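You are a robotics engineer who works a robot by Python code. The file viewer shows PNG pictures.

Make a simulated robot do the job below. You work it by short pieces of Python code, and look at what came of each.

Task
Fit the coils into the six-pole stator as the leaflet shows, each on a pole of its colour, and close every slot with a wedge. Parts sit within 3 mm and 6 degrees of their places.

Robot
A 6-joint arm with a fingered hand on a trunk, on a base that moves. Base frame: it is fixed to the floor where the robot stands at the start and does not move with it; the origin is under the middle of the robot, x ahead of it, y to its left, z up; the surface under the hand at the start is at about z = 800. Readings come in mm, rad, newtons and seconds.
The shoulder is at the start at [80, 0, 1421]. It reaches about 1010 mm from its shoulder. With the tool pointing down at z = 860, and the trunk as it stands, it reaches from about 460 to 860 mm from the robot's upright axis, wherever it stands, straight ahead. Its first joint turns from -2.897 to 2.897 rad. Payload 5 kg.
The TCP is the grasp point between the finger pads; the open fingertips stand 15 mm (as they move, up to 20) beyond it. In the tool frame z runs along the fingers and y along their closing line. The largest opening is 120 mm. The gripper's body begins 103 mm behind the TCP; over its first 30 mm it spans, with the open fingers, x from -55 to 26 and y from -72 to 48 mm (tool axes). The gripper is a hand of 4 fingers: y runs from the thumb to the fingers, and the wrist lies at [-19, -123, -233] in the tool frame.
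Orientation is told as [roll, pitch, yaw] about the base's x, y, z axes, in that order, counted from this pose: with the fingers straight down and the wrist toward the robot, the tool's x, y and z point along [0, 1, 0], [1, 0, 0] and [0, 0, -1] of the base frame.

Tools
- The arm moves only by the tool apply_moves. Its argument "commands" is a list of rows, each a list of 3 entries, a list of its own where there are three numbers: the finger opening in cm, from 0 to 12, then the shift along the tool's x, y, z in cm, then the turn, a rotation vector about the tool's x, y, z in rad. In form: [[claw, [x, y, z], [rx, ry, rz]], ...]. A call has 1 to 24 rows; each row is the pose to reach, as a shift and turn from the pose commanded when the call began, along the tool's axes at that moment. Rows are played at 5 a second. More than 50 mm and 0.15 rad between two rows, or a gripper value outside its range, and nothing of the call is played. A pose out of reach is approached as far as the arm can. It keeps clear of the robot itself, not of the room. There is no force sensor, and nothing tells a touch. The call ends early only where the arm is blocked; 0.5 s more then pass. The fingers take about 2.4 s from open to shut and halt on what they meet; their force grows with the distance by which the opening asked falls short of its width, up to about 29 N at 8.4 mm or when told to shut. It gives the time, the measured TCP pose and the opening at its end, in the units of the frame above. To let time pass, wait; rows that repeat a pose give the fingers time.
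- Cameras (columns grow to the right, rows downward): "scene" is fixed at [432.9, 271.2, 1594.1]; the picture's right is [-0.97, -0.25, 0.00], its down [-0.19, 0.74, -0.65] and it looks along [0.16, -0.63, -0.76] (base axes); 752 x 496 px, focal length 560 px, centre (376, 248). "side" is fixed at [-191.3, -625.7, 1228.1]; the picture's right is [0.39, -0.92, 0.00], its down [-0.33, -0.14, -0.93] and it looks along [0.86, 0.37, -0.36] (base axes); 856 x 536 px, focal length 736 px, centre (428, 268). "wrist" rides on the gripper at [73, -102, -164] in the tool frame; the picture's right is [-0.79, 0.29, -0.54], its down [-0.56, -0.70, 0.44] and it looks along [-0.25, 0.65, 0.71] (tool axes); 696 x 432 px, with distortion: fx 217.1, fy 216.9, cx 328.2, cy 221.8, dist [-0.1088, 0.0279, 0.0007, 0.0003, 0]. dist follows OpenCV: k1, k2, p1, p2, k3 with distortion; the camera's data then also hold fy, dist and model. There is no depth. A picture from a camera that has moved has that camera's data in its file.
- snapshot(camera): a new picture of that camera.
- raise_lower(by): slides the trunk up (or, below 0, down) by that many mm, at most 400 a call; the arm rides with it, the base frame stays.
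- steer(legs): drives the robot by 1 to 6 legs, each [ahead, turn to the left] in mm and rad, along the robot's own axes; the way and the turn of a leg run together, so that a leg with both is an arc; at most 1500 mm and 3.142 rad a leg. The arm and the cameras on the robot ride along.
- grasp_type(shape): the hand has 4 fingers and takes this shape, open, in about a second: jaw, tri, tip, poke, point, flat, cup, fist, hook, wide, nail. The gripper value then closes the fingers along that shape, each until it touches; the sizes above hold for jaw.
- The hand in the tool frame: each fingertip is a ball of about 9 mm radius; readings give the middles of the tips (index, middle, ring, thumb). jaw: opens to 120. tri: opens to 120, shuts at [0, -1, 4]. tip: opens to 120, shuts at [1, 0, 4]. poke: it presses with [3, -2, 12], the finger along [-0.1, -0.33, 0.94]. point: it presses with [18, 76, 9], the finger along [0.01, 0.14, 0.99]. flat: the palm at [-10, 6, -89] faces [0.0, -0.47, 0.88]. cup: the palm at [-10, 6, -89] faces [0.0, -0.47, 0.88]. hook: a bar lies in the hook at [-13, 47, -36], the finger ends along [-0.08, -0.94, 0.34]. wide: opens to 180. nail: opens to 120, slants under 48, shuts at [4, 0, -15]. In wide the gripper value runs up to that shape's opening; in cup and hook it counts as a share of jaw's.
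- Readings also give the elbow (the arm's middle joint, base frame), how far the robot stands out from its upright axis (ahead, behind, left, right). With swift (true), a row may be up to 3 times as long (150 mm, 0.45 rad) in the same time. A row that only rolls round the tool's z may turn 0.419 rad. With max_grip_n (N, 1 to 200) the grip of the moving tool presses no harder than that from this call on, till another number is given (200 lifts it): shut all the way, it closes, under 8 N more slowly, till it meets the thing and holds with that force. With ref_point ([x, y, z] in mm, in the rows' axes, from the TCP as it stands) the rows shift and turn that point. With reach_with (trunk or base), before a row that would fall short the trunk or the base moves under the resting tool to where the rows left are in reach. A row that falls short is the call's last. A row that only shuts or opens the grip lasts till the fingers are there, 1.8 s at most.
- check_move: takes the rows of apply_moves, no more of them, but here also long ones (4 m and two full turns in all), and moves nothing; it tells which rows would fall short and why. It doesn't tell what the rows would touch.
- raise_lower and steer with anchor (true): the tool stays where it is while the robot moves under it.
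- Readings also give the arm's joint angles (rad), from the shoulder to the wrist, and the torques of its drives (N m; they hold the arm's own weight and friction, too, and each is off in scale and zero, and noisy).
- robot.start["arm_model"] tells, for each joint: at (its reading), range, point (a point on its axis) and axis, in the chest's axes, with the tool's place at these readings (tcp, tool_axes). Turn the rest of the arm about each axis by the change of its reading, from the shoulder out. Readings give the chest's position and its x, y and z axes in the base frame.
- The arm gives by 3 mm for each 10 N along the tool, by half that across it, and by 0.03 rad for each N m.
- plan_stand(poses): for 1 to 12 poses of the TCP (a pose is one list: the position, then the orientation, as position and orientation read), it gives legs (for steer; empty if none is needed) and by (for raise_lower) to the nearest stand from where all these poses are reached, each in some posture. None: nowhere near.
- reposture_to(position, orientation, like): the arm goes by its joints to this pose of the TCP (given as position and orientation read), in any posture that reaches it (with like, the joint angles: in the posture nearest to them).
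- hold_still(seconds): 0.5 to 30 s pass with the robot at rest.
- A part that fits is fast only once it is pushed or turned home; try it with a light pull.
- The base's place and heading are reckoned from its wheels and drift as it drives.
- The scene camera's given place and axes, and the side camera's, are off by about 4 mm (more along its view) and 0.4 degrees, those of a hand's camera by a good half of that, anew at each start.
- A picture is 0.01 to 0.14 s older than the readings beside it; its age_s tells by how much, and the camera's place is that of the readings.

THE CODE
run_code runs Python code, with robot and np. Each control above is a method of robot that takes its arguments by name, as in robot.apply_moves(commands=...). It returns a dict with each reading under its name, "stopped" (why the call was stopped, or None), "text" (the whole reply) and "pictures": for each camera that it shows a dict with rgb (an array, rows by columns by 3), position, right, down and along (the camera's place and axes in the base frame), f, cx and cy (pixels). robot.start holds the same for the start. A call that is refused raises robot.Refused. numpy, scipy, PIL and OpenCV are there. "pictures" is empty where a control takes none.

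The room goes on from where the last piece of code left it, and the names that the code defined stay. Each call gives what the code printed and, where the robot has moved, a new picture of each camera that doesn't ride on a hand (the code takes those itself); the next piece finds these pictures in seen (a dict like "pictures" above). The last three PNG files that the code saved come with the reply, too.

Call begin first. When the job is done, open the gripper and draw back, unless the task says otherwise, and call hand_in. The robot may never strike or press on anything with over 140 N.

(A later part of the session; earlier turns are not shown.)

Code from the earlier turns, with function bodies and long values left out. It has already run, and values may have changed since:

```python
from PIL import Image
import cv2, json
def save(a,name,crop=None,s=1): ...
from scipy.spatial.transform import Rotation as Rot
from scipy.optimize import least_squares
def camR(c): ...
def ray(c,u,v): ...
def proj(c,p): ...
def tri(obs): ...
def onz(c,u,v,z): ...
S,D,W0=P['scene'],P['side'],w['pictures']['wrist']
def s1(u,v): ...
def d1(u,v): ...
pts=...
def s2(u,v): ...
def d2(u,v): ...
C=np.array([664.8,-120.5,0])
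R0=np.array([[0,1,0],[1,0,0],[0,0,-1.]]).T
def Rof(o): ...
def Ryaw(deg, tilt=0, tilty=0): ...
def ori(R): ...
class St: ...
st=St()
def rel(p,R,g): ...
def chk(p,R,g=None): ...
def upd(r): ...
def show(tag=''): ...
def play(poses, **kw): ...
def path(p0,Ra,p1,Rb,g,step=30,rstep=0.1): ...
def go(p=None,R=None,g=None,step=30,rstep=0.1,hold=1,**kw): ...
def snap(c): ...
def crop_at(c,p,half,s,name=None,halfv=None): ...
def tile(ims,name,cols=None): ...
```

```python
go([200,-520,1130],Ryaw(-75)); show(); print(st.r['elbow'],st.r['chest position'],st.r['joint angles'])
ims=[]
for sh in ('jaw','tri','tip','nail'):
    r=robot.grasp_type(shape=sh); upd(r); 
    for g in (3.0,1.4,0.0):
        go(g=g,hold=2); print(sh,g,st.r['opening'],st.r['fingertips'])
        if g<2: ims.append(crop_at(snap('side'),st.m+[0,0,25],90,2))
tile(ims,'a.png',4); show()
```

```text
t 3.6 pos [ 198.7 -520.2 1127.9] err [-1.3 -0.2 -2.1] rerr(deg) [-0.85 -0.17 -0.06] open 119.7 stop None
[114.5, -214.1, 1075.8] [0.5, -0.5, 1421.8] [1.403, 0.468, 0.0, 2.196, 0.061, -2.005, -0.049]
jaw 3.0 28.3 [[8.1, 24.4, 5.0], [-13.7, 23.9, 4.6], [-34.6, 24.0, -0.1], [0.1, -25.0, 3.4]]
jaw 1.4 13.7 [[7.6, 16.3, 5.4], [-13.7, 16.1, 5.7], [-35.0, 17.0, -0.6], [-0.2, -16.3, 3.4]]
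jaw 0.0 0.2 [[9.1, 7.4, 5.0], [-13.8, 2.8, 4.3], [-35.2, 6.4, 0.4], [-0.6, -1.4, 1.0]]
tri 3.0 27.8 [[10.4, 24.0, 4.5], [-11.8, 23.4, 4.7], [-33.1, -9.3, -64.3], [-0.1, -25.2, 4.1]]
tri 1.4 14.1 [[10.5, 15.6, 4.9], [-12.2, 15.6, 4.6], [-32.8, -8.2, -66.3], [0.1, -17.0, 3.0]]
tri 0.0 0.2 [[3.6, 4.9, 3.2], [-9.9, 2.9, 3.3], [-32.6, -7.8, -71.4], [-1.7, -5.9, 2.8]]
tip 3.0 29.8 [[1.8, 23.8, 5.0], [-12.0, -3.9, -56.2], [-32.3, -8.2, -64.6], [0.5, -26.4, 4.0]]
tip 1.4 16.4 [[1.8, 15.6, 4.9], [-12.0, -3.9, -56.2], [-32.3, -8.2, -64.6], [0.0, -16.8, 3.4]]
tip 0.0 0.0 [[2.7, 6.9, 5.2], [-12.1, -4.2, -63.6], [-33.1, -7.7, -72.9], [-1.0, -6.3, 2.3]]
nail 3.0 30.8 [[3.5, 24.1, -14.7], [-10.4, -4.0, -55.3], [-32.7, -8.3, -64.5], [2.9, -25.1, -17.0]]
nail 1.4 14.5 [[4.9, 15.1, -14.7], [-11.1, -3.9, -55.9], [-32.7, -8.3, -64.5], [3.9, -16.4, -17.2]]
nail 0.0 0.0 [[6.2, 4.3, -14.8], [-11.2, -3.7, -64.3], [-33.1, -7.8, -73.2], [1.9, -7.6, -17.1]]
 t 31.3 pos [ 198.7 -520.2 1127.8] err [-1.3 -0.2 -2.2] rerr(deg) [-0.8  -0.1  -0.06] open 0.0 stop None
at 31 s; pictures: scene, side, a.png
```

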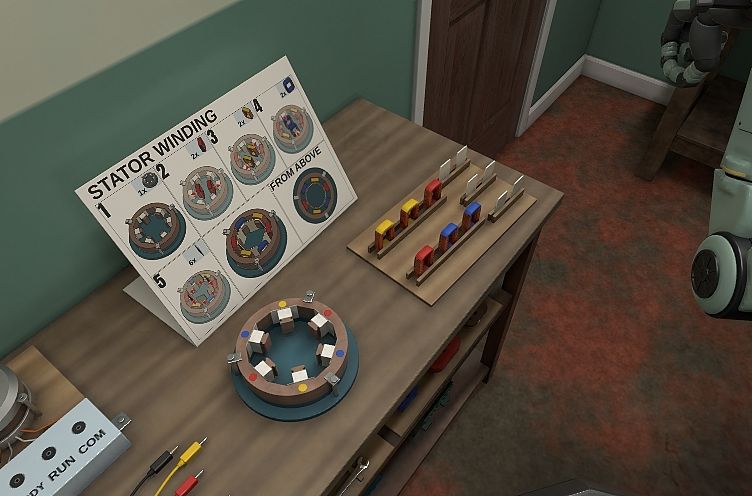

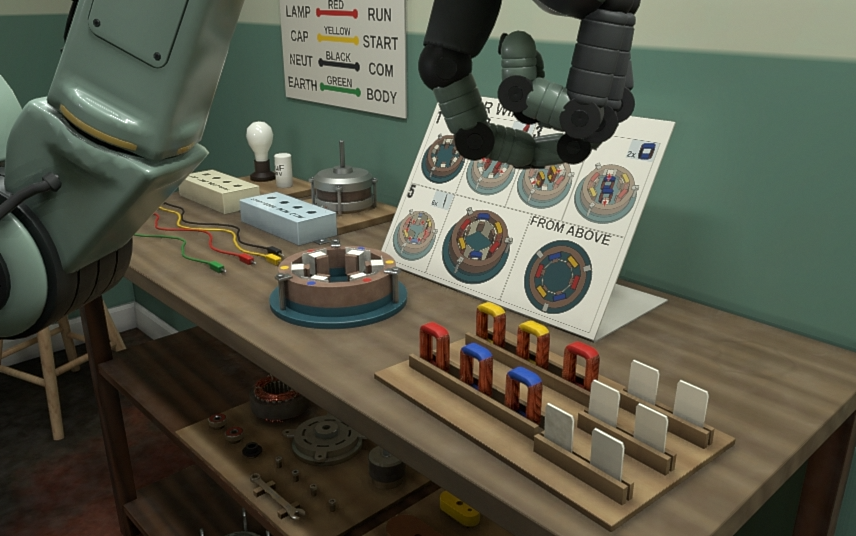

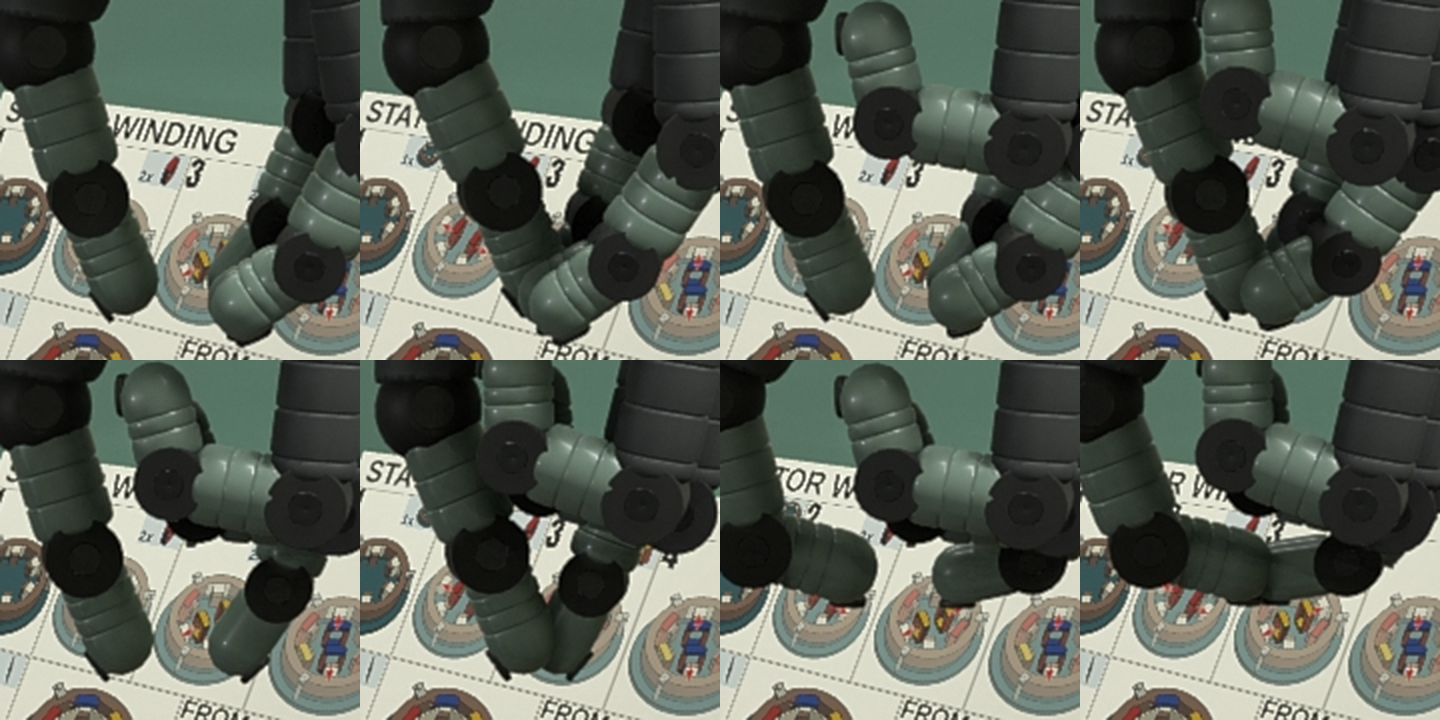

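```python
upd(robot.grasp_type(shape='tip')); go(g=2.0)
go([450,-450,1080],Ryaw(-40)); show()
go([620,-220,1000],Ryaw(-30)); show(); print(st.r['elbow'],st.r['chest position'],st.r['joint angles'])
V=[]
def view(tag):
    c=snap('wrist'); c['tcp']=st.m.copy(); c['R']=st.mR.copy(); c['tag']=tag; c['read']=st.r; c['cmd']=(st.p.copy(),st.R.copy()); V.append(c); return c
go([665,-120,940],Ryaw(-30)); show(); print(st.r['elbow'],st.r['chest position'],st.r['joint angles'])
c=view('s'); save(c['rgb'],'a.png',None,2)
```

```text
t 39.5 pos [ 445.8 -450.3 1079.2] err [-4.2 -0.3 -0.8] rerr(deg) [-0.12 -0.05  0.06] open 17.3 stop None
 t 42.1 pos [ 619.8 -219.5 1002. ] err [-0.2  0.5  2. ] rerr(deg) [-0.28  0.09 -0.2 ] open 17.3 stop None
[237.5, -65.8, 1049.2] [0.3, -0.2, 1420.9] [0.386, 0.335, 0.0, 1.92, -0.091, -1.613, 0.106]
 t 43.8 pos [ 663.4 -119.3  938.5] err [-1.6  0.7 -1.5] rerr(deg) [-0.33  0.12  0.21] open 17.3 stop None
[233.4, -22.4, 1044.7] [0.5, -0.1, 1420.9] [0.157, 0.298, 0.0, 1.77, -0.22, -1.456, 0.316]
at 44 s; pictures: scene, side, a.png
```

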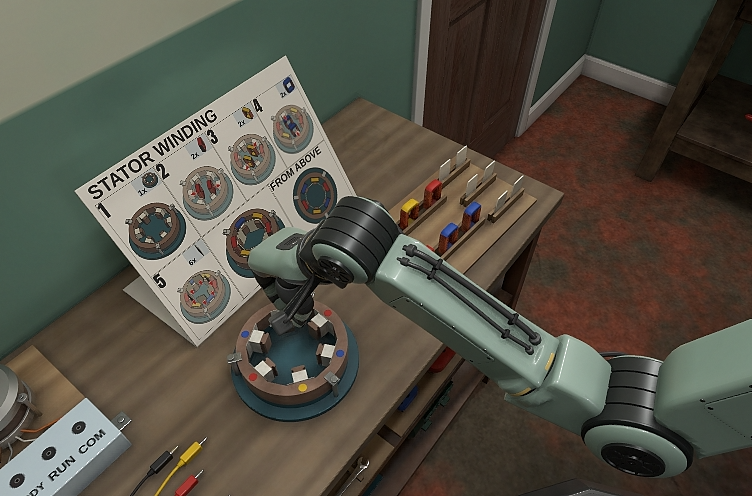

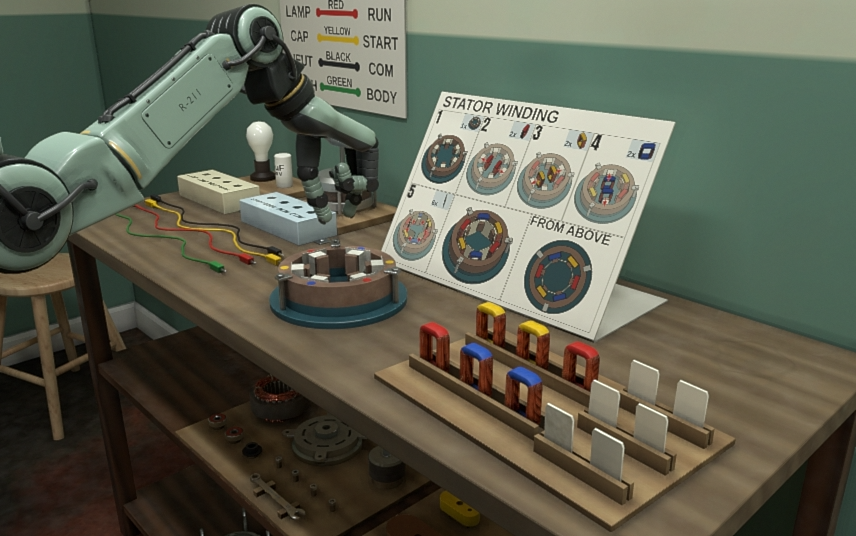

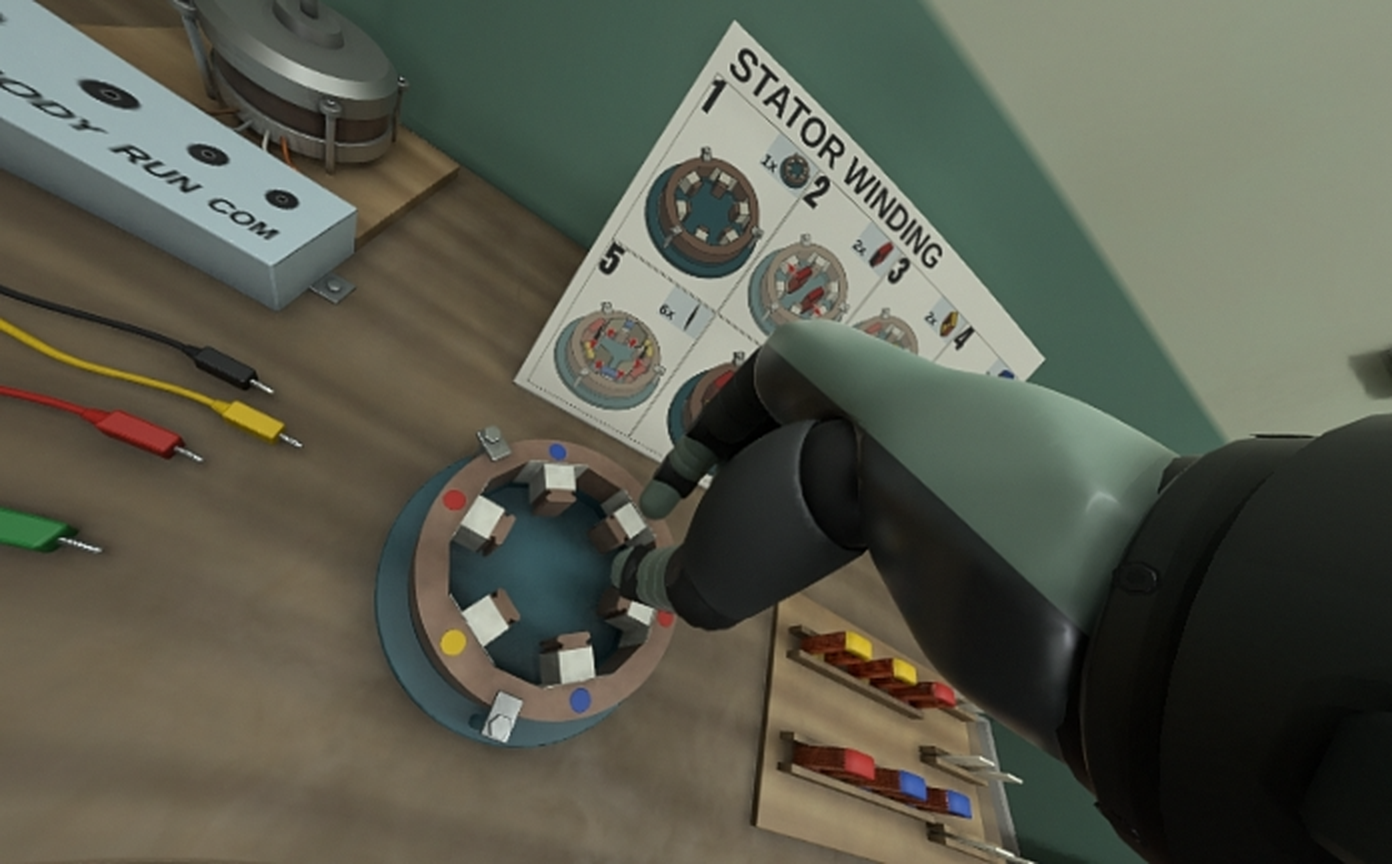

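```python
for i in range(2):
    go(hold=4); show('hold')
c=view('s')
camoff=np.array([73,-102,-164.])
def campose(campos,R): return np.array(campos)-R@camoff
for yaw,cp in [(-60,[640,-100,1080]),(-90,[665,-120,1070]),(-90,[665,-120,1030]),(-90,[665,-60,1070]),(-120,[665,-100,1070]),(-75,[700,-50,1075])]:
    R=Ryaw(yaw); p=campose(cp,R); 
    if st.p[2]<900: go([st.p[0],st.p[1],905])
    go([p[0],p[1],max(p[2],905)],R); go(p,hold=3); show(str(yaw)); view('s')
crop_at(V[4],[665,-120,850],130,5,'a.png')
```

```text
hold t 44.9 pos [ 663.6 -119.1  938.2] err [-1.4  0.9 -1.8] rerr(deg) [-0.33  0.12  0.21] open 17.3 stop None
hold t 46.0 pos [ 663.7 -119.1  938.3] err [-1.3  0.9 -1.7] rerr(deg) [-0.33  0.12  0.21] open 17.3 stop None
-60 t 48.7 pos [ 628.2 -224.2  915.8] err [ 0.42  0.63 -0.2 ] rerr(deg) [-0.23 -0.07  0.24] open 17.3 stop None
-90 t 51.3 pos [ 592.6 -222.7  905.2] err [ 0.6 -0.7 -0.8] rerr(deg) [-0.06  0.06  0.22] open 17.3 stop None
-90 t 52.9 pos [ 589.5 -222.4  864.7] err [-2.5 -0.4 -1.3] rerr(deg) [-0.06 -0.06  0.22] open 17.3 stop None
-90 t 55.7 pos [ 590.7 -162.8  904.1] err [-1.3 -0.8 -1.9] rerr(deg) [-0.06 -0.06  0.22] open 17.3 stop None
-120 t 57.9 pos [ 564.6 -158.2  902.2] err [13.82 -6.37 -3.8 ] rerr(deg) [-0.33 -0.04 10.85] open 17.3 stop None
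-75 t 61.1 pos [ 671.8 -154.3  910.2] err [15.91 13.12 -0.8 ] rerr(deg) [-0.2  -0.13 10.83] open 17.3 stop None
at 61 s; pictures: scene, side, a.png
```

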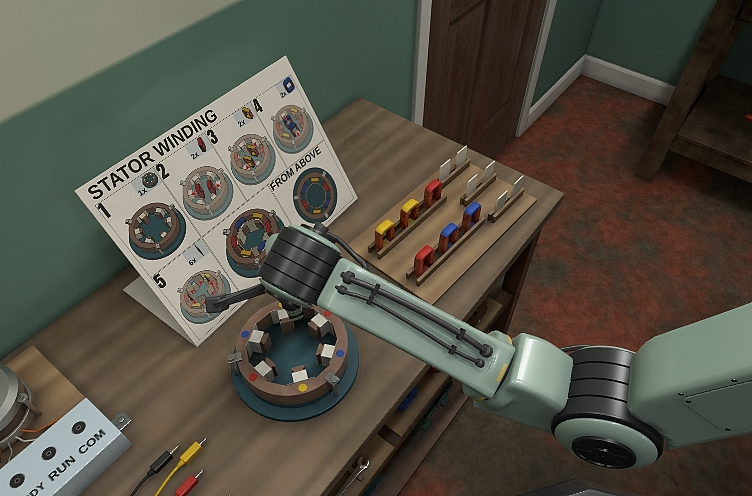

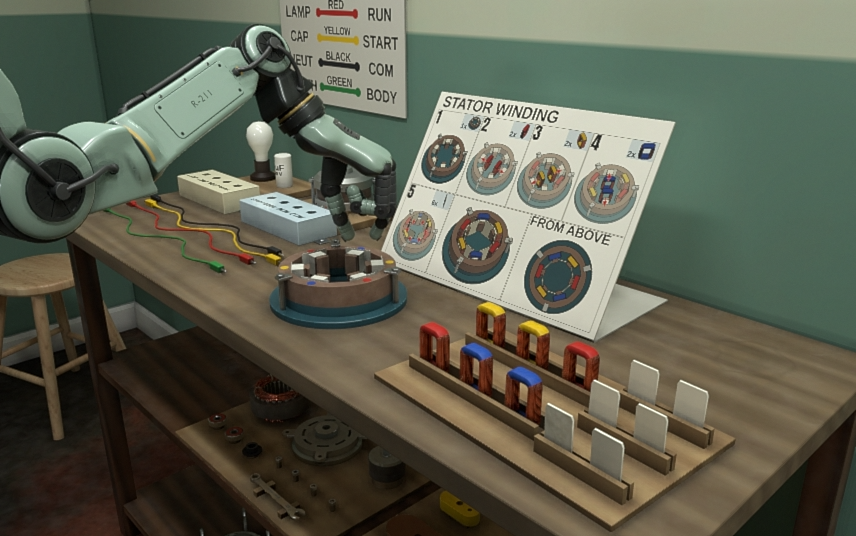

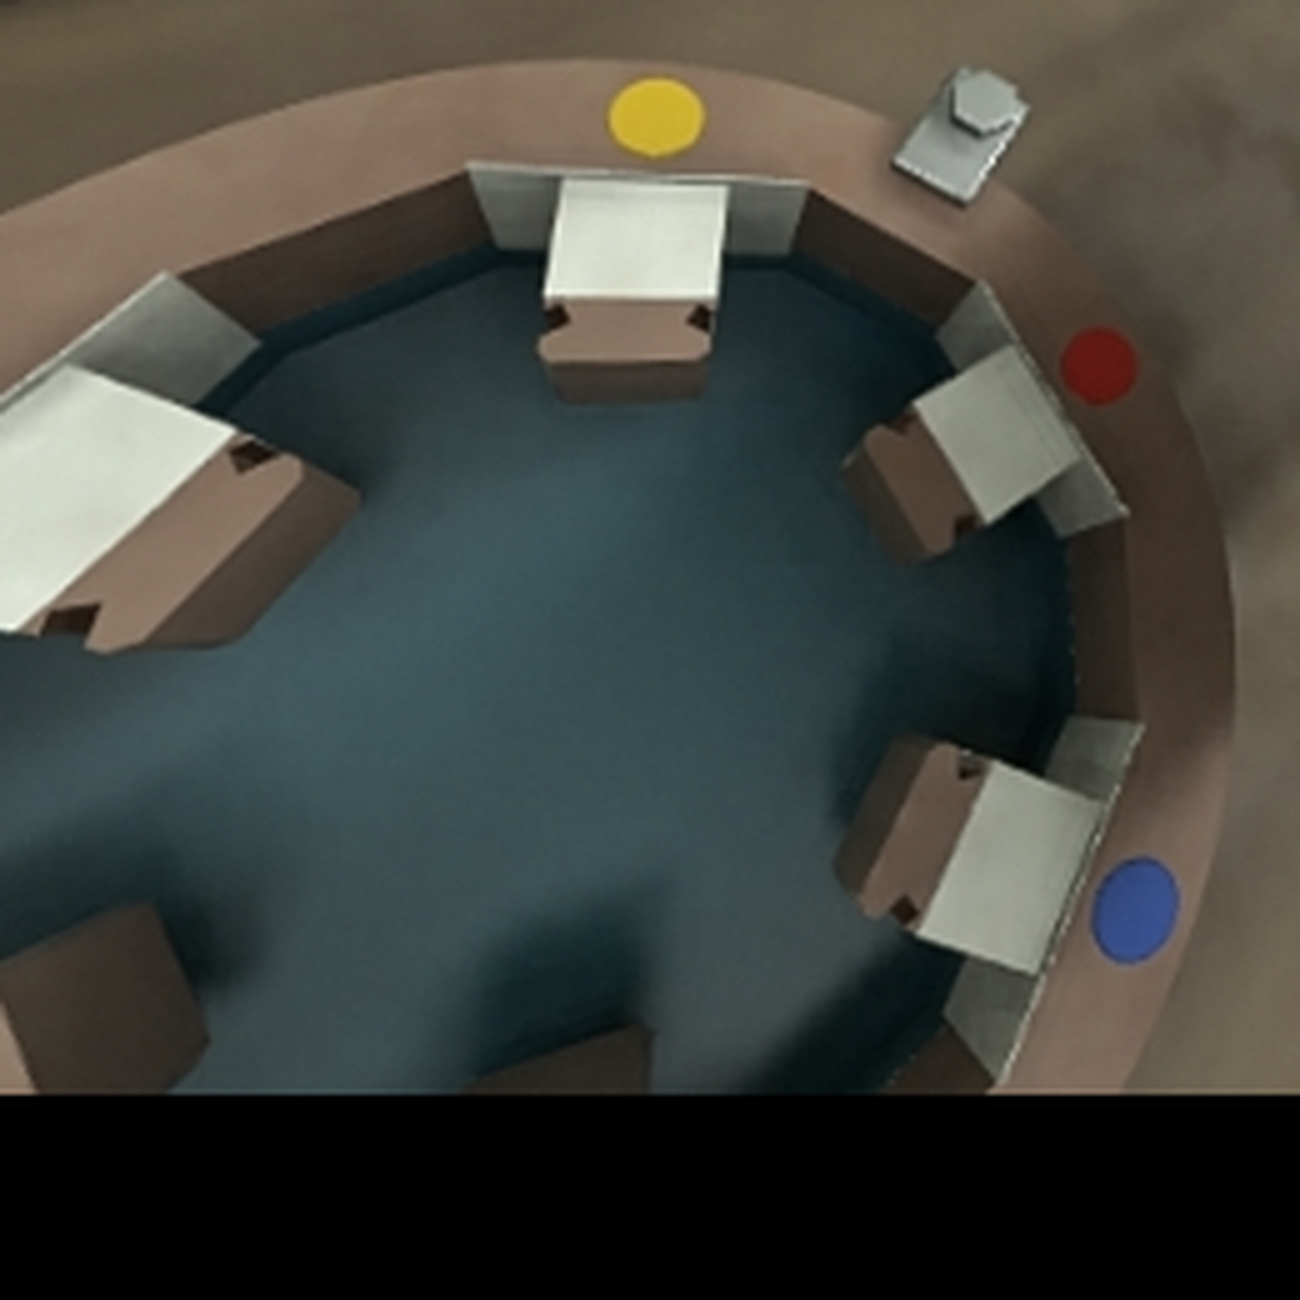

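```python
print(V[6]['read']['text']); 
def sync(): st.p,st.R=st.m.copy(),st.mR.copy()
sync()
def play(poses,**kw):
    for i in range(0,len(poses),24):
        ch=poses[i:i+24]
        r=robot.apply_moves(commands=[rel(*q) for q in ch],**kw); upd(r)
        st.p,st.R,st.g=np.array(ch[-1][0],float),ch[-1][1],ch[-1][2]
        if r['stopped'] or 'short' in r['text']:
            print('STOPPED',r['text'][:600]); sync(); raise RuntimeError('stopped')
    return r
for yaw,p in [(-60,[665,-120,905]),(-30,[690,-170,905]),(0,[710,-170,905]),(30,[720,-130,905]),(60,[690,-60,905]),(30,[690,-100,980]),(0,[640,-200,1000])]:
    go(p,Ryaw(yaw),hold=3); show(str(yaw)); view('s')
tile([Image.fromarray(c['rgb']) for c in V[3:15:2]],'a.png',2)
```

```text
t: 57.9
position: [564.6, -158.2, 902.2]
orientation: [0.003, -0.005, -1.905]
opening: 17.3
shape: tip
fingertips: [[0.3, 18.9, 5.1], [-10.6, -4.6, -55.5], [-32.2, -7.0, -66.1], [-0.5, -20.8, 3.6]]
joint angles: [0.066, 0.349, 0.0, 1.58, -0.703, -2.011, 1.555]
joint torques: [0.7, 17.95, -0.33, 3.82, -1.23, -0.48, 0.51]
elbow: [255.8, -9.6, 1049.5]
joints allow a turn about the tool's z of: [0.0, -3.316]
trunk travel left (down, up): [-700.0, 140.0]
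robot x, y, heading: [-2.5, -2.2, -0.001]
stands out: [692.0, 296.0, 338.0, 338.0]
chest position: [-0.4, -0.4, 1421.6]
chest axes: [[1.0, 0.0, 0.0], [0.0, 1.0, 0.0], [0.0, 0.0, 1.0]]
-60 t 62.2 pos [ 664.9 -119.3  905. ] err [-0.1  0.7  0. ] rerr(deg) [-0.18 -0.37 -0.05] open 17.3 stop None
-30 t 64.1 pos [ 688.8 -168.8  903.9] err [-1.2  1.2 -1.1] rerr(deg) [-0.09 -0.15  0.09] open 17.3 stop None
0 t 66.0 pos [ 708.5 -168.3  904. ] err [-1.5  1.7 -1. ] rerr(deg) [-0.23  0.06 -0.23] open 17.3 stop None
30 t 67.9 pos [ 719.2 -128.8  906.2] err [-0.8  1.2  1.2] rerr(deg) [-0.18 -0.04  0.08] open 17.3 stop None
60 t 69.8 pos [690.3 -58.1 902.9] err [ 0.3  1.9 -2.1] rerr(deg) [-0.16 -0.04  0.16] open 17.3 stop None
30 t 71.7 pos [689.  -99.8 978.3] err [-1.   0.2 -1.7] rerr(deg) [ 0.19 -0.22  0.2 ] open 17.3 stop None
0 t 73.6 pos [ 639.2 -200.1  998.5] err [-0.8 -0.1 -1.5] rerr(deg) [ 0.06 -0.17  0.  ] open 17.3 stop None
at 74 s; pictures: scene, side, a.png
```

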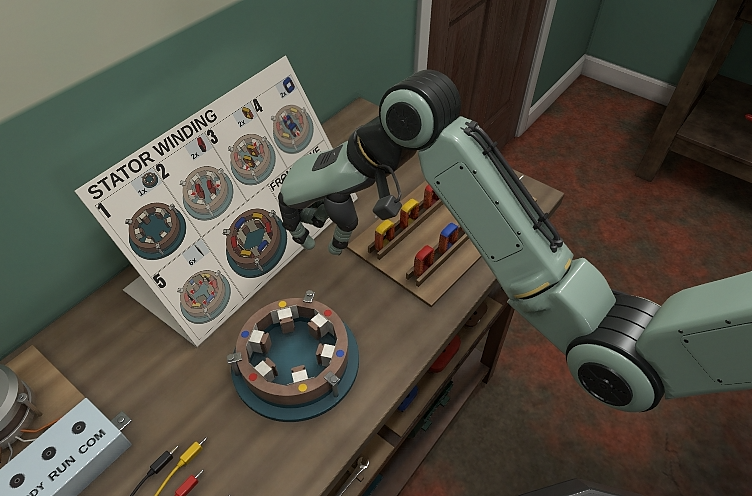

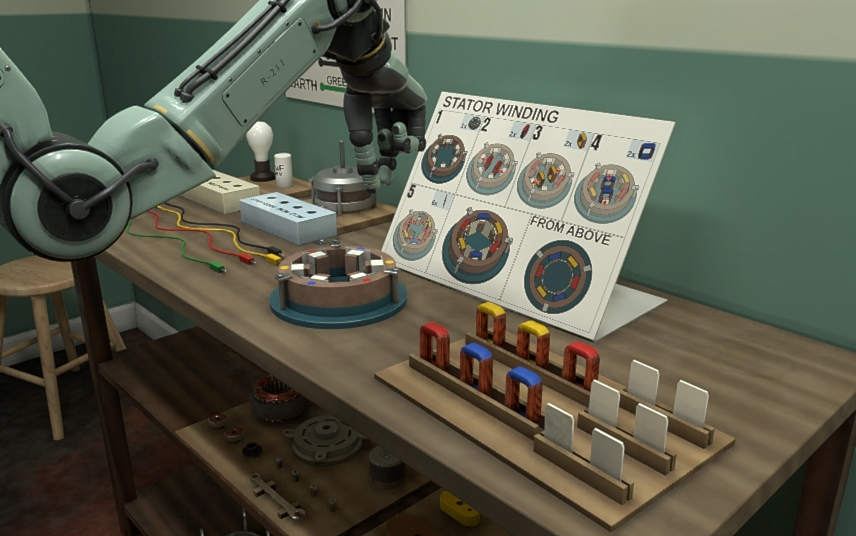

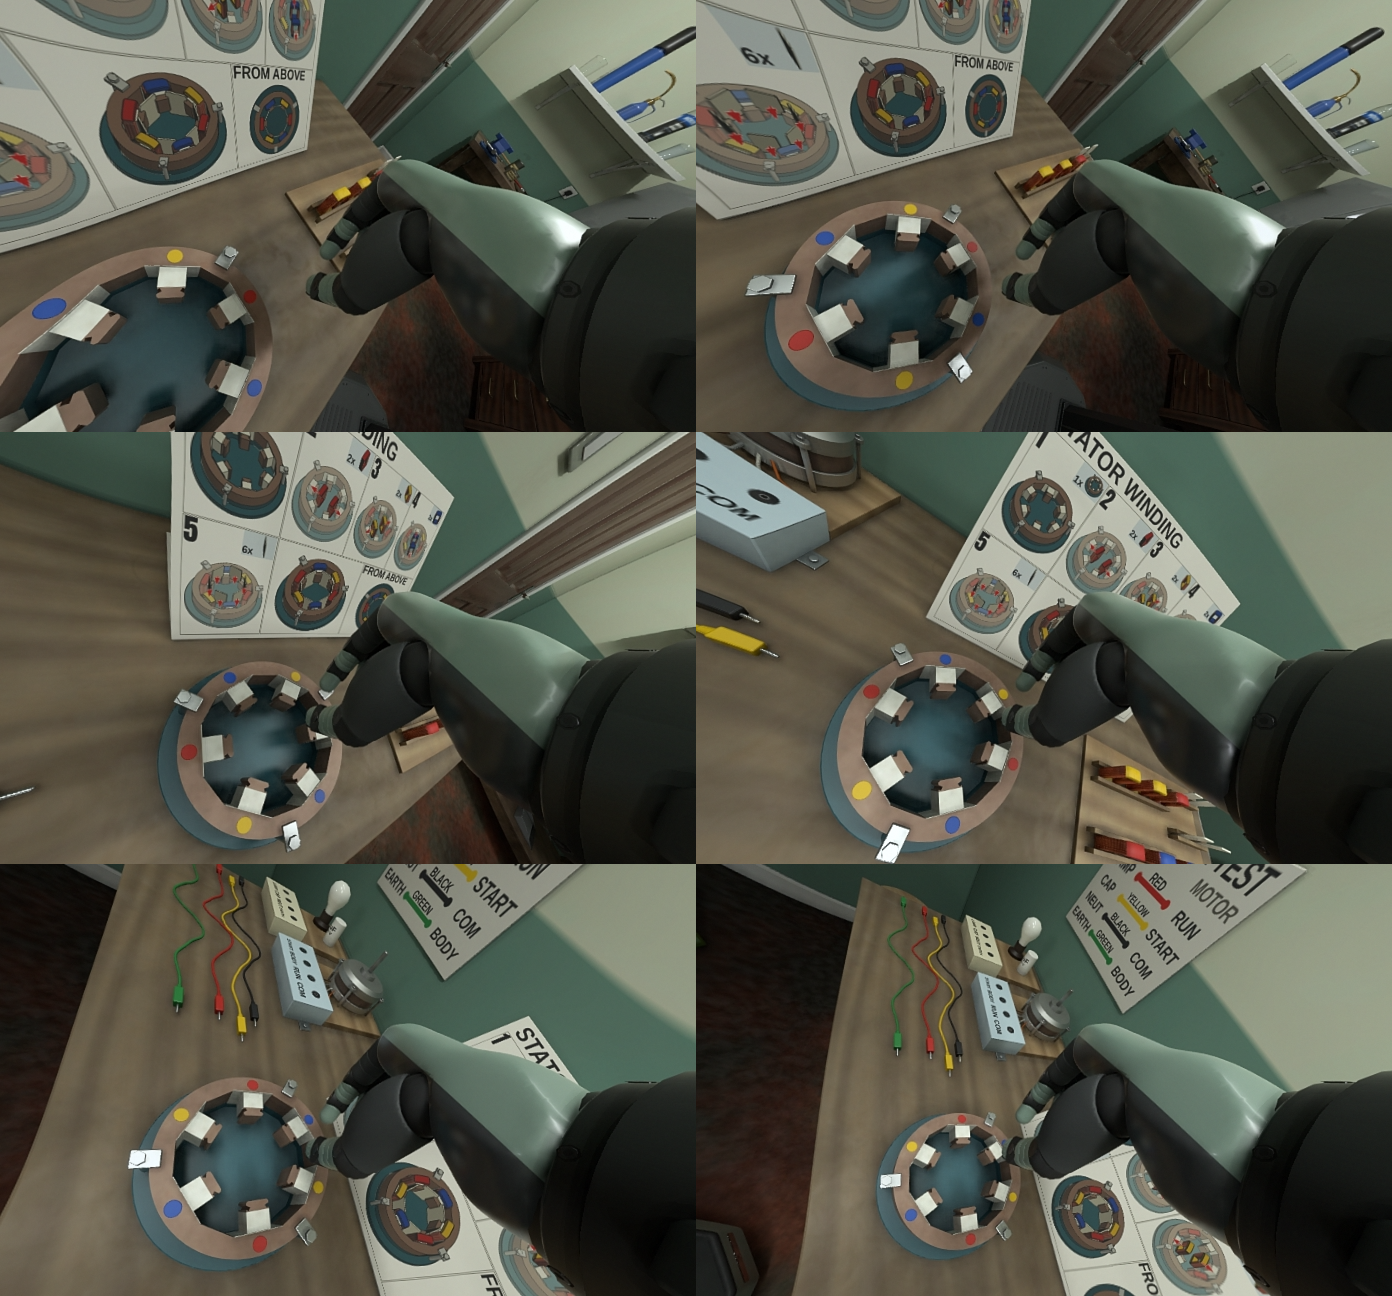

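```python
def play(poses,tol=8,**kw):
    for i in range(0,len(poses),24):
        ch=poses[i:i+24]
        r=robot.apply_moves(commands=[rel(*q) for q in ch],**kw); upd(r)
        st.p,st.R,st.g=np.array(ch[-1][0],float),ch[-1][1],ch[-1][2]
        if r['stopped'] or np.linalg.norm(st.m-st.p)>tol or Rot.from_matrix(st.mR@st.R.T).magnitude()>0.05:
            show('SHORT/STOP'); sync(); raise RuntimeError('stopped')
    return r
def rectify(c,o,ex,ey,hw,hh,res,interp=cv2.INTER_CUBIC):
    xs=np.arange(-hw,hw+1e-6,res); ys=np.arange(hh,-hh-1e-6,-res); X,Y=np.meshgrid(xs,ys)
    pts=np.array(o,float)+X.reshape(-1,1)*np.array(ex,float)+Y.reshape(-1,1)*np.array(ey,float)
    uv=proj(c,pts).astype(np.float32).reshape(*X.shape,2)
    return cv2.remap(c['rgb'],uv[...,0],uv[...,1],interp),X,Y,uv
from scipy import ndimage as ndi
COL='BRYBRY'
def finddot(c,p,col,hw=13):
    im,X,Y,uv=rectify(c,p,[1,0,0],[0,1,0],hw,hw,0.2,cv2.INTER_LINEAR); f=im.astype(float)+1
    h,w_=c['rgb'].shape[:2]
    r,g,b=f[...,0],f[...,1],f[...,2]; s=r+g+b
    sc={'B':(b-r)/s,'R':(r-g)/s,'Y':(g-b)/s}[col]
    thr={'B':0.1,'R':0.26,'Y':0.2}[col]
    lab,n=ndi.label(sc>thr)
    best=None
    for k in range(1,n+1):
        m=lab==k; a=m.sum()*0.04
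        if 40<a<120 and (best is None or a>best[0]): best=(a,m)
    if best is None: return None
    m=best[1]
    # refine by linear colour unmixing
    inn=ndi.binary_erosion(m,iterations=9); out=ndi.binary_dilation(m,iterations=12)&~ndi.binary_dilation(m,iterations=7)
    if inn.sum()<10: return None
    ci=np.median(f[inn],0);co=np.median(f[out],0); al=((f-co)@(ci-co))/((ci-co)@(ci-co))
    m=ndi.binary_fill_holes((al>0.5)&ndi.binary_dilation(m,iterations=7))
    u=uv[m]
    if u[:,0].min()<2 or u[:,1].min()<2 or u[:,0].max()>w_-3 or u[:,1].max()>h-3: return None
    x,y=X[m].mean(),Y[m].mean(); ev=np.linalg.eigvalsh(np.cov(X[m],Y[m]))
    if ev[0]/ev[1]<0.7: return None
    return proj(c,np.array(p)+[x,y,0])[0],m.sum()*0.04,(x,y)
def dotpos(sp,k): a=np.radians(sp[3]+60*k); return np.array([sp[0]+sp[4]*np.cos(a),sp[1]+sp[4]*np.sin(a),sp[2]])
sp0=[664.8,-120.5,860,1.6,75]
OB=[]
for i,c in enumerate(V):
    l=[]
    for k in range(6):
        r=finddot(c,dotpos(sp0,k),COL[k])
        if r: OB.append((i,k,r[0])); l.append((k,round(r[1]),np.round(r[2],1).tolist()))
    print(i,l)
for c in V[:5]:
    print(c['R'].T@(c['position']-c['tcp']), np.degrees(Rot.from_matrix(camR(c)@c['R']).as_rotvec()))
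```

```text
0 []
1 []
2 [(0, 111, [4.7, 7.5]), (1, 118, [4.6, 6.9]), (3, 115, [5.7, 7.1]), (4, 114, [6.1, 7.7]), (5, 106, [5.3, 7.7])]
3 [(0, 110, [4.4, 7.9]), (3, 111, [5.9, 7.7]), (4, 101, [5.7, 8.2]), (5, 101, [4.9, 8.2])]
4 [(3, 112, [5.2, 6.7]), (4, 108, [4.8, 7.7]), (5, 108, [3.8, 7.6])]
5 [(0, 110, [4.3, 7.7]), (1, 116, [4.3, 7.1]), (2, 107, [5.2, 6.8]), (3, 107, [6.2, 7.4]), (4, 60, [6.1, 8.1]), (5, 103, [5.2, 7.9])]
6 [(0, 114, [3.2, 7.2]), (2, 107, [4.3, 6.3]), (3, 106, [5.2, 6.8]), (4, 101, [5.0, 7.6]), (5, 107, [4.0, 7.5])]
7 [(0, 97, [4.5, 8.5]), (1, 107, [4.7, 7.8]), (2, 103, [5.6, 7.7]), (3, 104, [6.7, 8.3])]
8 [(0, 98, [3.6, 8.5]), (1, 103, [3.6, 8.0]), (2, 98, [4.0, 8.0]), (3, 100, [5.2, 8.5]), (5, 87, [4.3, 8.7])]
9 [(1, 103, [4.8, 8.3]), (2, 100, [5.6, 8.2])]
10 []
11 [(1, 100, [1.3, 8.2]), (2, 102, [2.5, 8.0]), (3, 102, [3.3, 8.4])]
12 [(1, 105, [0.3, 8.1]), (2, 102, [1.0, 8.0]), (3, 103, [1.9, 8.3])]
13 [(1, 85, [1.9, 8.8]), (2, 93, [2.3, 8.5]), (3, 99, [2.7, 8.5])]
14 [(1, 91, [2.9, 8.4]), (2, 97, [3.4, 8.0]), (3, 101, [4.1, 8.2]), (4, 89, [3.9, 8.8])]
[  72.93 -100.58 -163.84] [  34.71  -48.13 -140.64]
[  72.79 -100.62 -163.84] [  34.68  -48.14 -140.63]
[  74.08 -101.09 -165.48] [  35.03  -48.07 -140.58]
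[  72.63 -103.36 -165.78] [  34.73  -48.05 -140.73]
[  72.95 -102.16 -165.43] [  34.94  -48.09 -140.64]
at 74 s; pictures: none, as the robot has not moved
```

```python
sp0=[668.5,-112.6,860,1.6,75]
OB=[]
for i,c in enumerate(V):
    l=[]
    for k in range(6):
        r=finddot(c,dotpos(sp0,k),COL[k])
        if r and r[1]>92: OB.append((i,k,r[0])); l.append((k,round(r[1])))
    print(i,l, c['R'].T@(c['position']-c['tcp']), np.degrees(Rot.from_matrix(camR(c)@c['R']).as_rotvec()))
Rct0=Rot.from_matrix([camR(c)@c['R'] for c in V]).mean().as_matrix(); tct0=np.mean([c['R'].T@(c['position']-c['tcp']) for c in V],0); print(tct0)
def adj(c,x,mode='cam'):
    d=dict(c)
    if mode=='cam': Rc=camR(c); pos=np.array(c['position'],float)
    else: Rc=Rct0@c['R'].T; pos=c['tcp']+c['R']@tct0
    d['position']=pos+Rc.T@x[:3]; Rn=Rot.from_rotvec(np.radians(x[3:6])).as_matrix()@Rc
    d['right'],d['down'],d['along']=Rn; return d
for mode in ('cam','tcp'):
    def res(x):
        cs=[adj(c,x[5:11],mode) for c in V]
        return np.concatenate([proj(cs[i],dotpos(x[:5],k))[0]-uv for i,k,uv in OB]+[x[5:8]/2*0.3,x[8:11]/0.25*0.3])
    o=least_squares(res,np.r_[sp0,np.zeros(6)]); print(mode,o.x,np.sqrt(np.mean(o.fun[:-6]**2)))
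    rr=o.fun[:-6].reshape(-1,2)
    print([ (i,np.round(rr[[j for j,q in enumerate(OB) if q[0]==i]].mean(0),1).tolist()) for i in range(len(V))])
```

```text
0 [(0, 100), (1, 106), (2, 105), (3, 108)] [  72.93 -100.58 -163.84] [  34.71  -48.13 -140.64]
1 [(0, 99), (1, 106), (2, 106), (3, 109)] [  72.79 -100.62 -163.84] [  34.68  -48.14 -140.63]
2 [(0, 114), (1, 119), (3, 115), (4, 113), (5, 108)] [  74.08 -101.09 -165.48] [  35.03  -48.07 -140.58]
3 [(0, 115), (3, 113), (4, 109), (5, 108)] [  72.63 -103.36 -165.78] [  34.73  -48.05 -140.73]
4 [(3, 114), (4, 110), (5, 108)] [  72.95 -102.16 -165.43] [  34.94  -48.09 -140.64]
5 [(0, 112), (1, 117), (2, 107), (3, 107), (5, 107)] [  73.55 -101.96 -165.23] [  34.91  -48.12 -140.51]
6 [(0, 114), (2, 108), (3, 106), (4, 98), (5, 109)] [  72.51 -103.05 -164.4 ] [  34.85  -48.13 -140.55]
7 [(0, 107), (1, 113), (2, 104), (3, 112), (5, 97)] [  73.48 -102.62 -164.34] [  34.92  -48.18 -140.71]
8 [(0, 107), (1, 112), (2, 102), (3, 112), (5, 98)] [  72.23 -102.38 -164.83] [  34.99  -48.08 -140.59]
9 [(0, 105), (1, 116), (2, 106), (3, 113), (4, 108), (5, 103)] [  74.08 -100.96 -164.5 ] [  34.85  -47.98 -140.57]
10 [(0, 104), (1, 113), (2, 108), (3, 115), (4, 112)] [  74.83 -103.07 -165.  ] [  34.94  -48.28 -140.55]
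11 [(0, 100), (1, 108), (2, 106), (3, 114), (4, 112), (5, 106)] [  73.76 -100.81 -162.42] [  34.89  -47.84 -140.51]
12 [(0, 104), (1, 112), (2, 106), (3, 112)] [  73.32 -101.25 -164.54] [  34.87  -48.12 -140.57]
13 [(1, 99), (2, 102), (3, 110), (4, 105), (5, 102)] [  73.15 -101.33 -166.14] [  34.96  -47.99 -140.57]
14 [(0, 99), (1, 100), (2, 100), (3, 107), (4, 98), (5, 99)] [  73.16 -101.41 -164.33] [  34.89  -47.88 -140.49]
[  73.3  -101.77 -164.67]
cam [ 668.06 -112.65  858.19    1.92   74.95    1.06    0.64   -0.34    0.09   -0.      0.21] 0.6803526796615649
[(0, [0.6, 0.5]), (1, [0.5, 0.4]), (2, [-0.9, 0.8]), (3, [1.1, -1.1]), (4, [-1.0, -0.3]), (5, [0.3, 0.1]), (6, [-0.5, -0.3]), (7, [-0.0, 0.2]), (8, [-0.8, -0.5]), (9, [-0.1, 1.3]), (10, [1.5, 0.0]), (11, [0.0, -0.4]), (12, [0.4, -0.3]), (13, [-0.3, -0.5]), (14, [-0.4, -0.2])]
tcp [ 668.08 -113.25  857.38    1.87   75.36    0.61   -0.32   -0.72    0.28   -0.15    0.33] 0.4635491181003852
[(0, [0.7, -0.4]), (1, [0.6, -0.5]), (2, [0.3, -0.7]), (3, [0.2, 0.1]), (4, [0.1, -0.4]), (5, [0.5, -0.5]), (6, [-0.4, 0.8]), (7, [-0.6, 0.3]), (8, [0.1, 0.4]), (9, [-0.2, 0.3]), (10, [-0.1, 0.3]), (11, [-0.5, 0.2]), (12, [0.1, -0.4]), (13, [0.3, -0.3]), (14, [-0.3, 0.5])]
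at 74 s; pictures: none, as the robot has not moved
```

```python
def campose_from(c,hx,dx=np.zeros(6)):
    # hand pose = reading + dx (base frame shift mm, rot deg); camera = mount(hx)
    Rt=Rot.from_rotvec(np.radians(dx[3:])).as_matrix()@c['R']; pt=c['tcp']+dx[:3]
    d=dict(c); Rc=Rot.from_rotvec(np.radians(hx[3:6])).as_matrix()@Rct0@Rt.T
    d['position']=pt+Rt@(tct0+hx[:3]); d['right'],d['down'],d['along']=Rc; d['tp']=pt; d['tR']=Rt; return d
def res(x):
    dx=x[11:].reshape(-1,6); cs=[campose_from(c,x[5:11],dx[i]) for i,c in enumerate(V)]
    return np.concatenate([(proj(cs[i],dotpos(x[:5],k))[0]-uv)/0.12 for i,k,uv in OB]+[x[5:8]/2,x[8:11]/0.25,(dx[:,:3]/0.5).ravel(),(dx[:,3:]/0.08).ravel()])
o=least_squares(res,np.r_[sp0,np.zeros(6+6*len(V))]); x=o.x; print(x[:11],np.sqrt(np.mean(o.fun[:2*len(OB)]**2))*0.12)
print(np.sqrt(np.diag(np.linalg.inv(o.jac.T@o.jac)))[:11]); print(x[11:].reshape(-1,6))
SP=x[:5].copy(); HX=x[5:11].copy(); VC=[campose_from(c,HX,x[11:].reshape(-1,6)[i]) for i,c in enumerate(V)]
def pframe(k,sp=None):
    sp=SP if sp is None else sp
    a=np.radians(sp[3]+60*k); return np.array([sp[0],sp[1],sp[2]]),np.array([np.cos(a),np.sin(a),0]),np.array([-np.sin(a),np.cos(a),0])
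def grid(im,hw,hh,res,x0=0,y0=0,step=5):
    im=np.ascontiguousarray(im.copy())
    for xv in np.arange(np.ceil((x0-hw)/step)*step,x0+hw,step):
        u=int(round((xv-x0+hw)/res)); cv2.line(im,(u,0),(u,12),(0,255,255),1); cv2.putText(im,'%g'%xv,(u-10,25),0,0.4,(0,255,255),1)
        for yv in np.arange(np.ceil((y0-hh)/step)*step,y0+hh,step): cv2.circle(im,(u,int(round((y0+hh-yv)/res))),1,(0,255,255),-1)
    for yv in np.arange(np.ceil((y0-hh)/step)*step,y0+hh,step):
        v=int(round((y0+hh-yv)/res)); cv2.putText(im,'%g'%yv,(0,v+4),0,0.4,(0,255,255),1)
    return im
acc=0;n=0
for i in (2,3,4,5,6,7,9,10,11,12):
    for k in range(6):
        if not any(q[0]==i and q[1]==k for q in OB): continue
        O,er,et=pframe(k); im,X,Y,uv=rectify(VC[i],O+er*58,-et,er,25,24,0.05)
        if uv[...,1].max()>430 or uv[...,0].min()<1 or uv[...,0].max()>290: continue
        acc=acc+im.astype(float); n+=1
print(n); A=(acc/n); save(grid(np.clip(A*1.3,0,255).astype(np.uint8),25,24,0.05,0,58),'a.png')
```

```text
[ 668.05 -113.22  856.66    1.89   75.27   -0.47    0.06   -0.02    0.26   -0.1     0.31] 0.1009517832897543
[0.2  0.2  2.08 0.15 0.19 0.31 0.31 2.   0.09 0.08 0.11]
[[ 0.4  -0.71  0.02 -0.04 -0.02 -0.02]
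 [ 0.48 -0.67 -0.09 -0.04 -0.02  0.01]
 [ 0.38 -0.2   0.21  0.03 -0.03 -0.04]
 [-0.13  0.07  0.57  0.04 -0.04  0.05]
 [ 0.31 -0.11  0.42  0.   -0.    0.07]
 [ 0.01 -0.41  0.45  0.02 -0.    0.03]
 [ 0.24  0.54 -0.29 -0.03 -0.03  0.1 ]
 [-0.04  0.68 -0.16  0.   -0.   -0.13]
 [-0.38 -0.04 -0.41 -0.03  0.06 -0.07]
 [-0.29  0.24 -0.05 -0.01  0.04 -0.  ]
 [-0.36  0.02 -0.14  0.   -0.02 -0.05]
 [-0.19  0.24 -1.37 -0.01 -0.02  0.05]
 [ 0.01  0.39  0.17 -0.03 -0.02  0.01]
 [ 0.35  0.07  0.34  0.02 -0.   -0.02]
 [-0.79 -0.09  0.34  0.01  0.04  0.03]]
33
at 74 s; pictures: a.png
```

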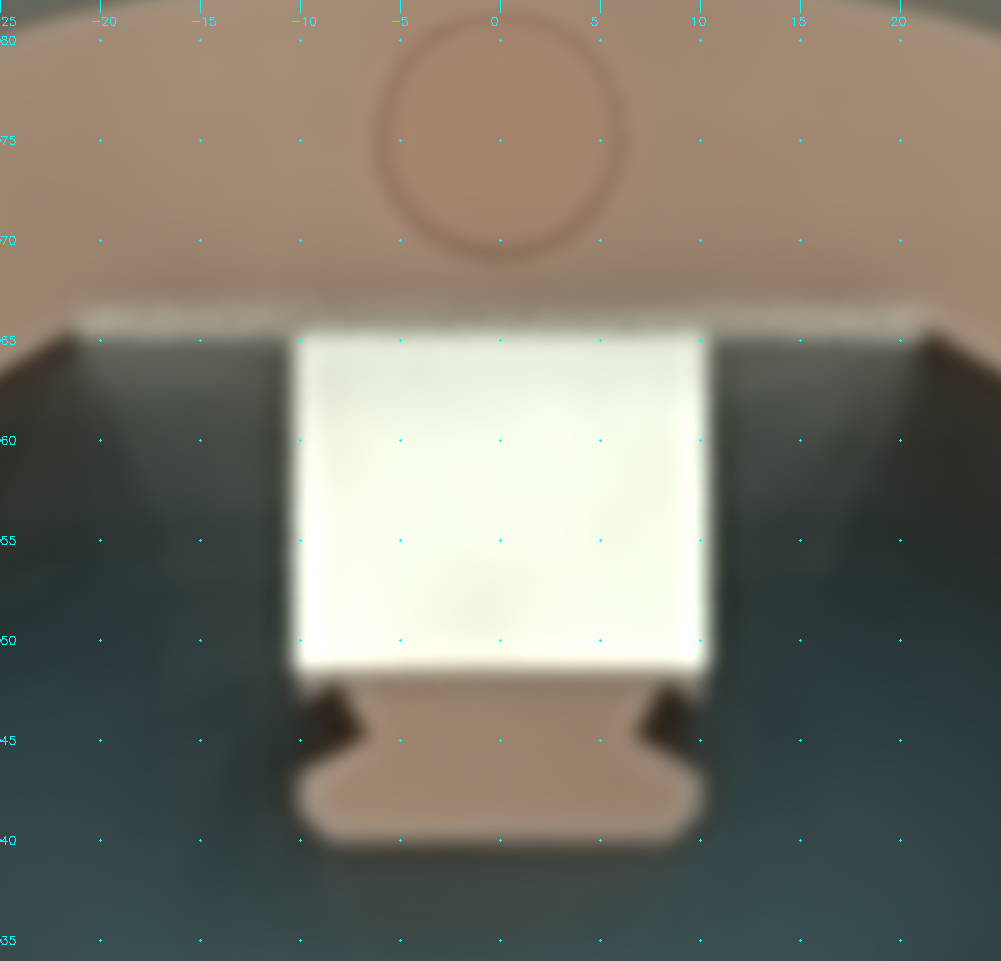

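```python
TL=np.array([963.7,-160.2,1068])+[3,7,-3];TR=np.array([804.1,-546.3,1069])+[3,7,-3];BR=np.array([667.5,-492,809.5])+[3,7,-3]
ex=(TR-TL)/np.linalg.norm(TR-TL); ey=(TR-BR)/np.linalg.norm(TR-BR); BL=TL+BR-TR
a=rectify(VC[3],BL+ex*65+ey*65,ex,ey,60,60,0.18)[0]; b=rectify(VC[4],BL+ex*190+ey*72,ex,ey,70,60,0.18)[0]
save(np.hstack([a[:667],b[:667]]),'a.png')
VR=[]
for yaw,p in [(-27.5,[620,-390,930]),(-27.5,[560,-450,905]),(-27.5,[520,-560,905]),(-27.5,[470,-640,905]),(-60,[400,-620,905]),(-75,[450,-520,905]),(-75,[490,-420,905]),(0,[590,-450,905]),(10,[520,-560,905])]:
    go(p,Ryaw(yaw),hold=3); show(str(yaw)); VR.append(view('r'))
tile([Image.fromarray(c['rgb']).crop((0,100,460,432)) for c in VR],'b.png',3)
```

```text
-27.5 t 75.8 pos [ 616.3 -391.3  926.6] err [-3.7 -1.3 -3.4] rerr(deg) [ 0.02 -0.08 -0.23] open 17.3 stop None
-27.5 t 77.1 pos [ 558.4 -450.4  903.5] err [-1.6 -0.4 -1.5] rerr(deg) [ 0.02 -0.08 -0.23] open 17.3 stop None
-27.5 t 78.9 pos [ 518.7 -561.5  906.3] err [-1.3 -1.5  1.3] rerr(deg) [ 0.02 -0.08 -0.23] open 17.3 stop None
-27.5 t 80.6 pos [ 469.2 -642.2  902.4] err [-0.8 -2.2 -2.6] rerr(deg) [ 0.02 -0.08 -0.23] open 17.3 stop None
-60 t 82.4 pos [ 399.6 -619.7  903.4] err [-0.4  0.3 -1.6] rerr(deg) [ 0.07 -0.36 -0.05] open 17.3 stop None
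-75 t 84.1 pos [ 449.2 -521.7  903.1] err [-0.8 -1.7 -1.9] rerr(deg) [-0.11 -0.27 -0.06] open 17.3 stop None
-75 t 85.7 pos [ 492.3 -419.8  904.4] err [ 2.3  0.2 -0.6] rerr(deg) [-0.14 -0.16 -0.  ] open 17.3 stop None
0 t 89.1 pos [ 589.7 -450.7  904. ] err [-0.3 -0.7 -1. ] rerr(deg) [ 0.06 -0.29 -0.06] open 17.3 stop None
10 t 90.8 pos [ 517.8 -560.9  903.5] err [-2.2 -0.9 -1.5] rerr(deg) [-0.28 -0.05  0.08] open 17.3 stop None
at 91 s; pictures: scene, side, a.png, b.png
```

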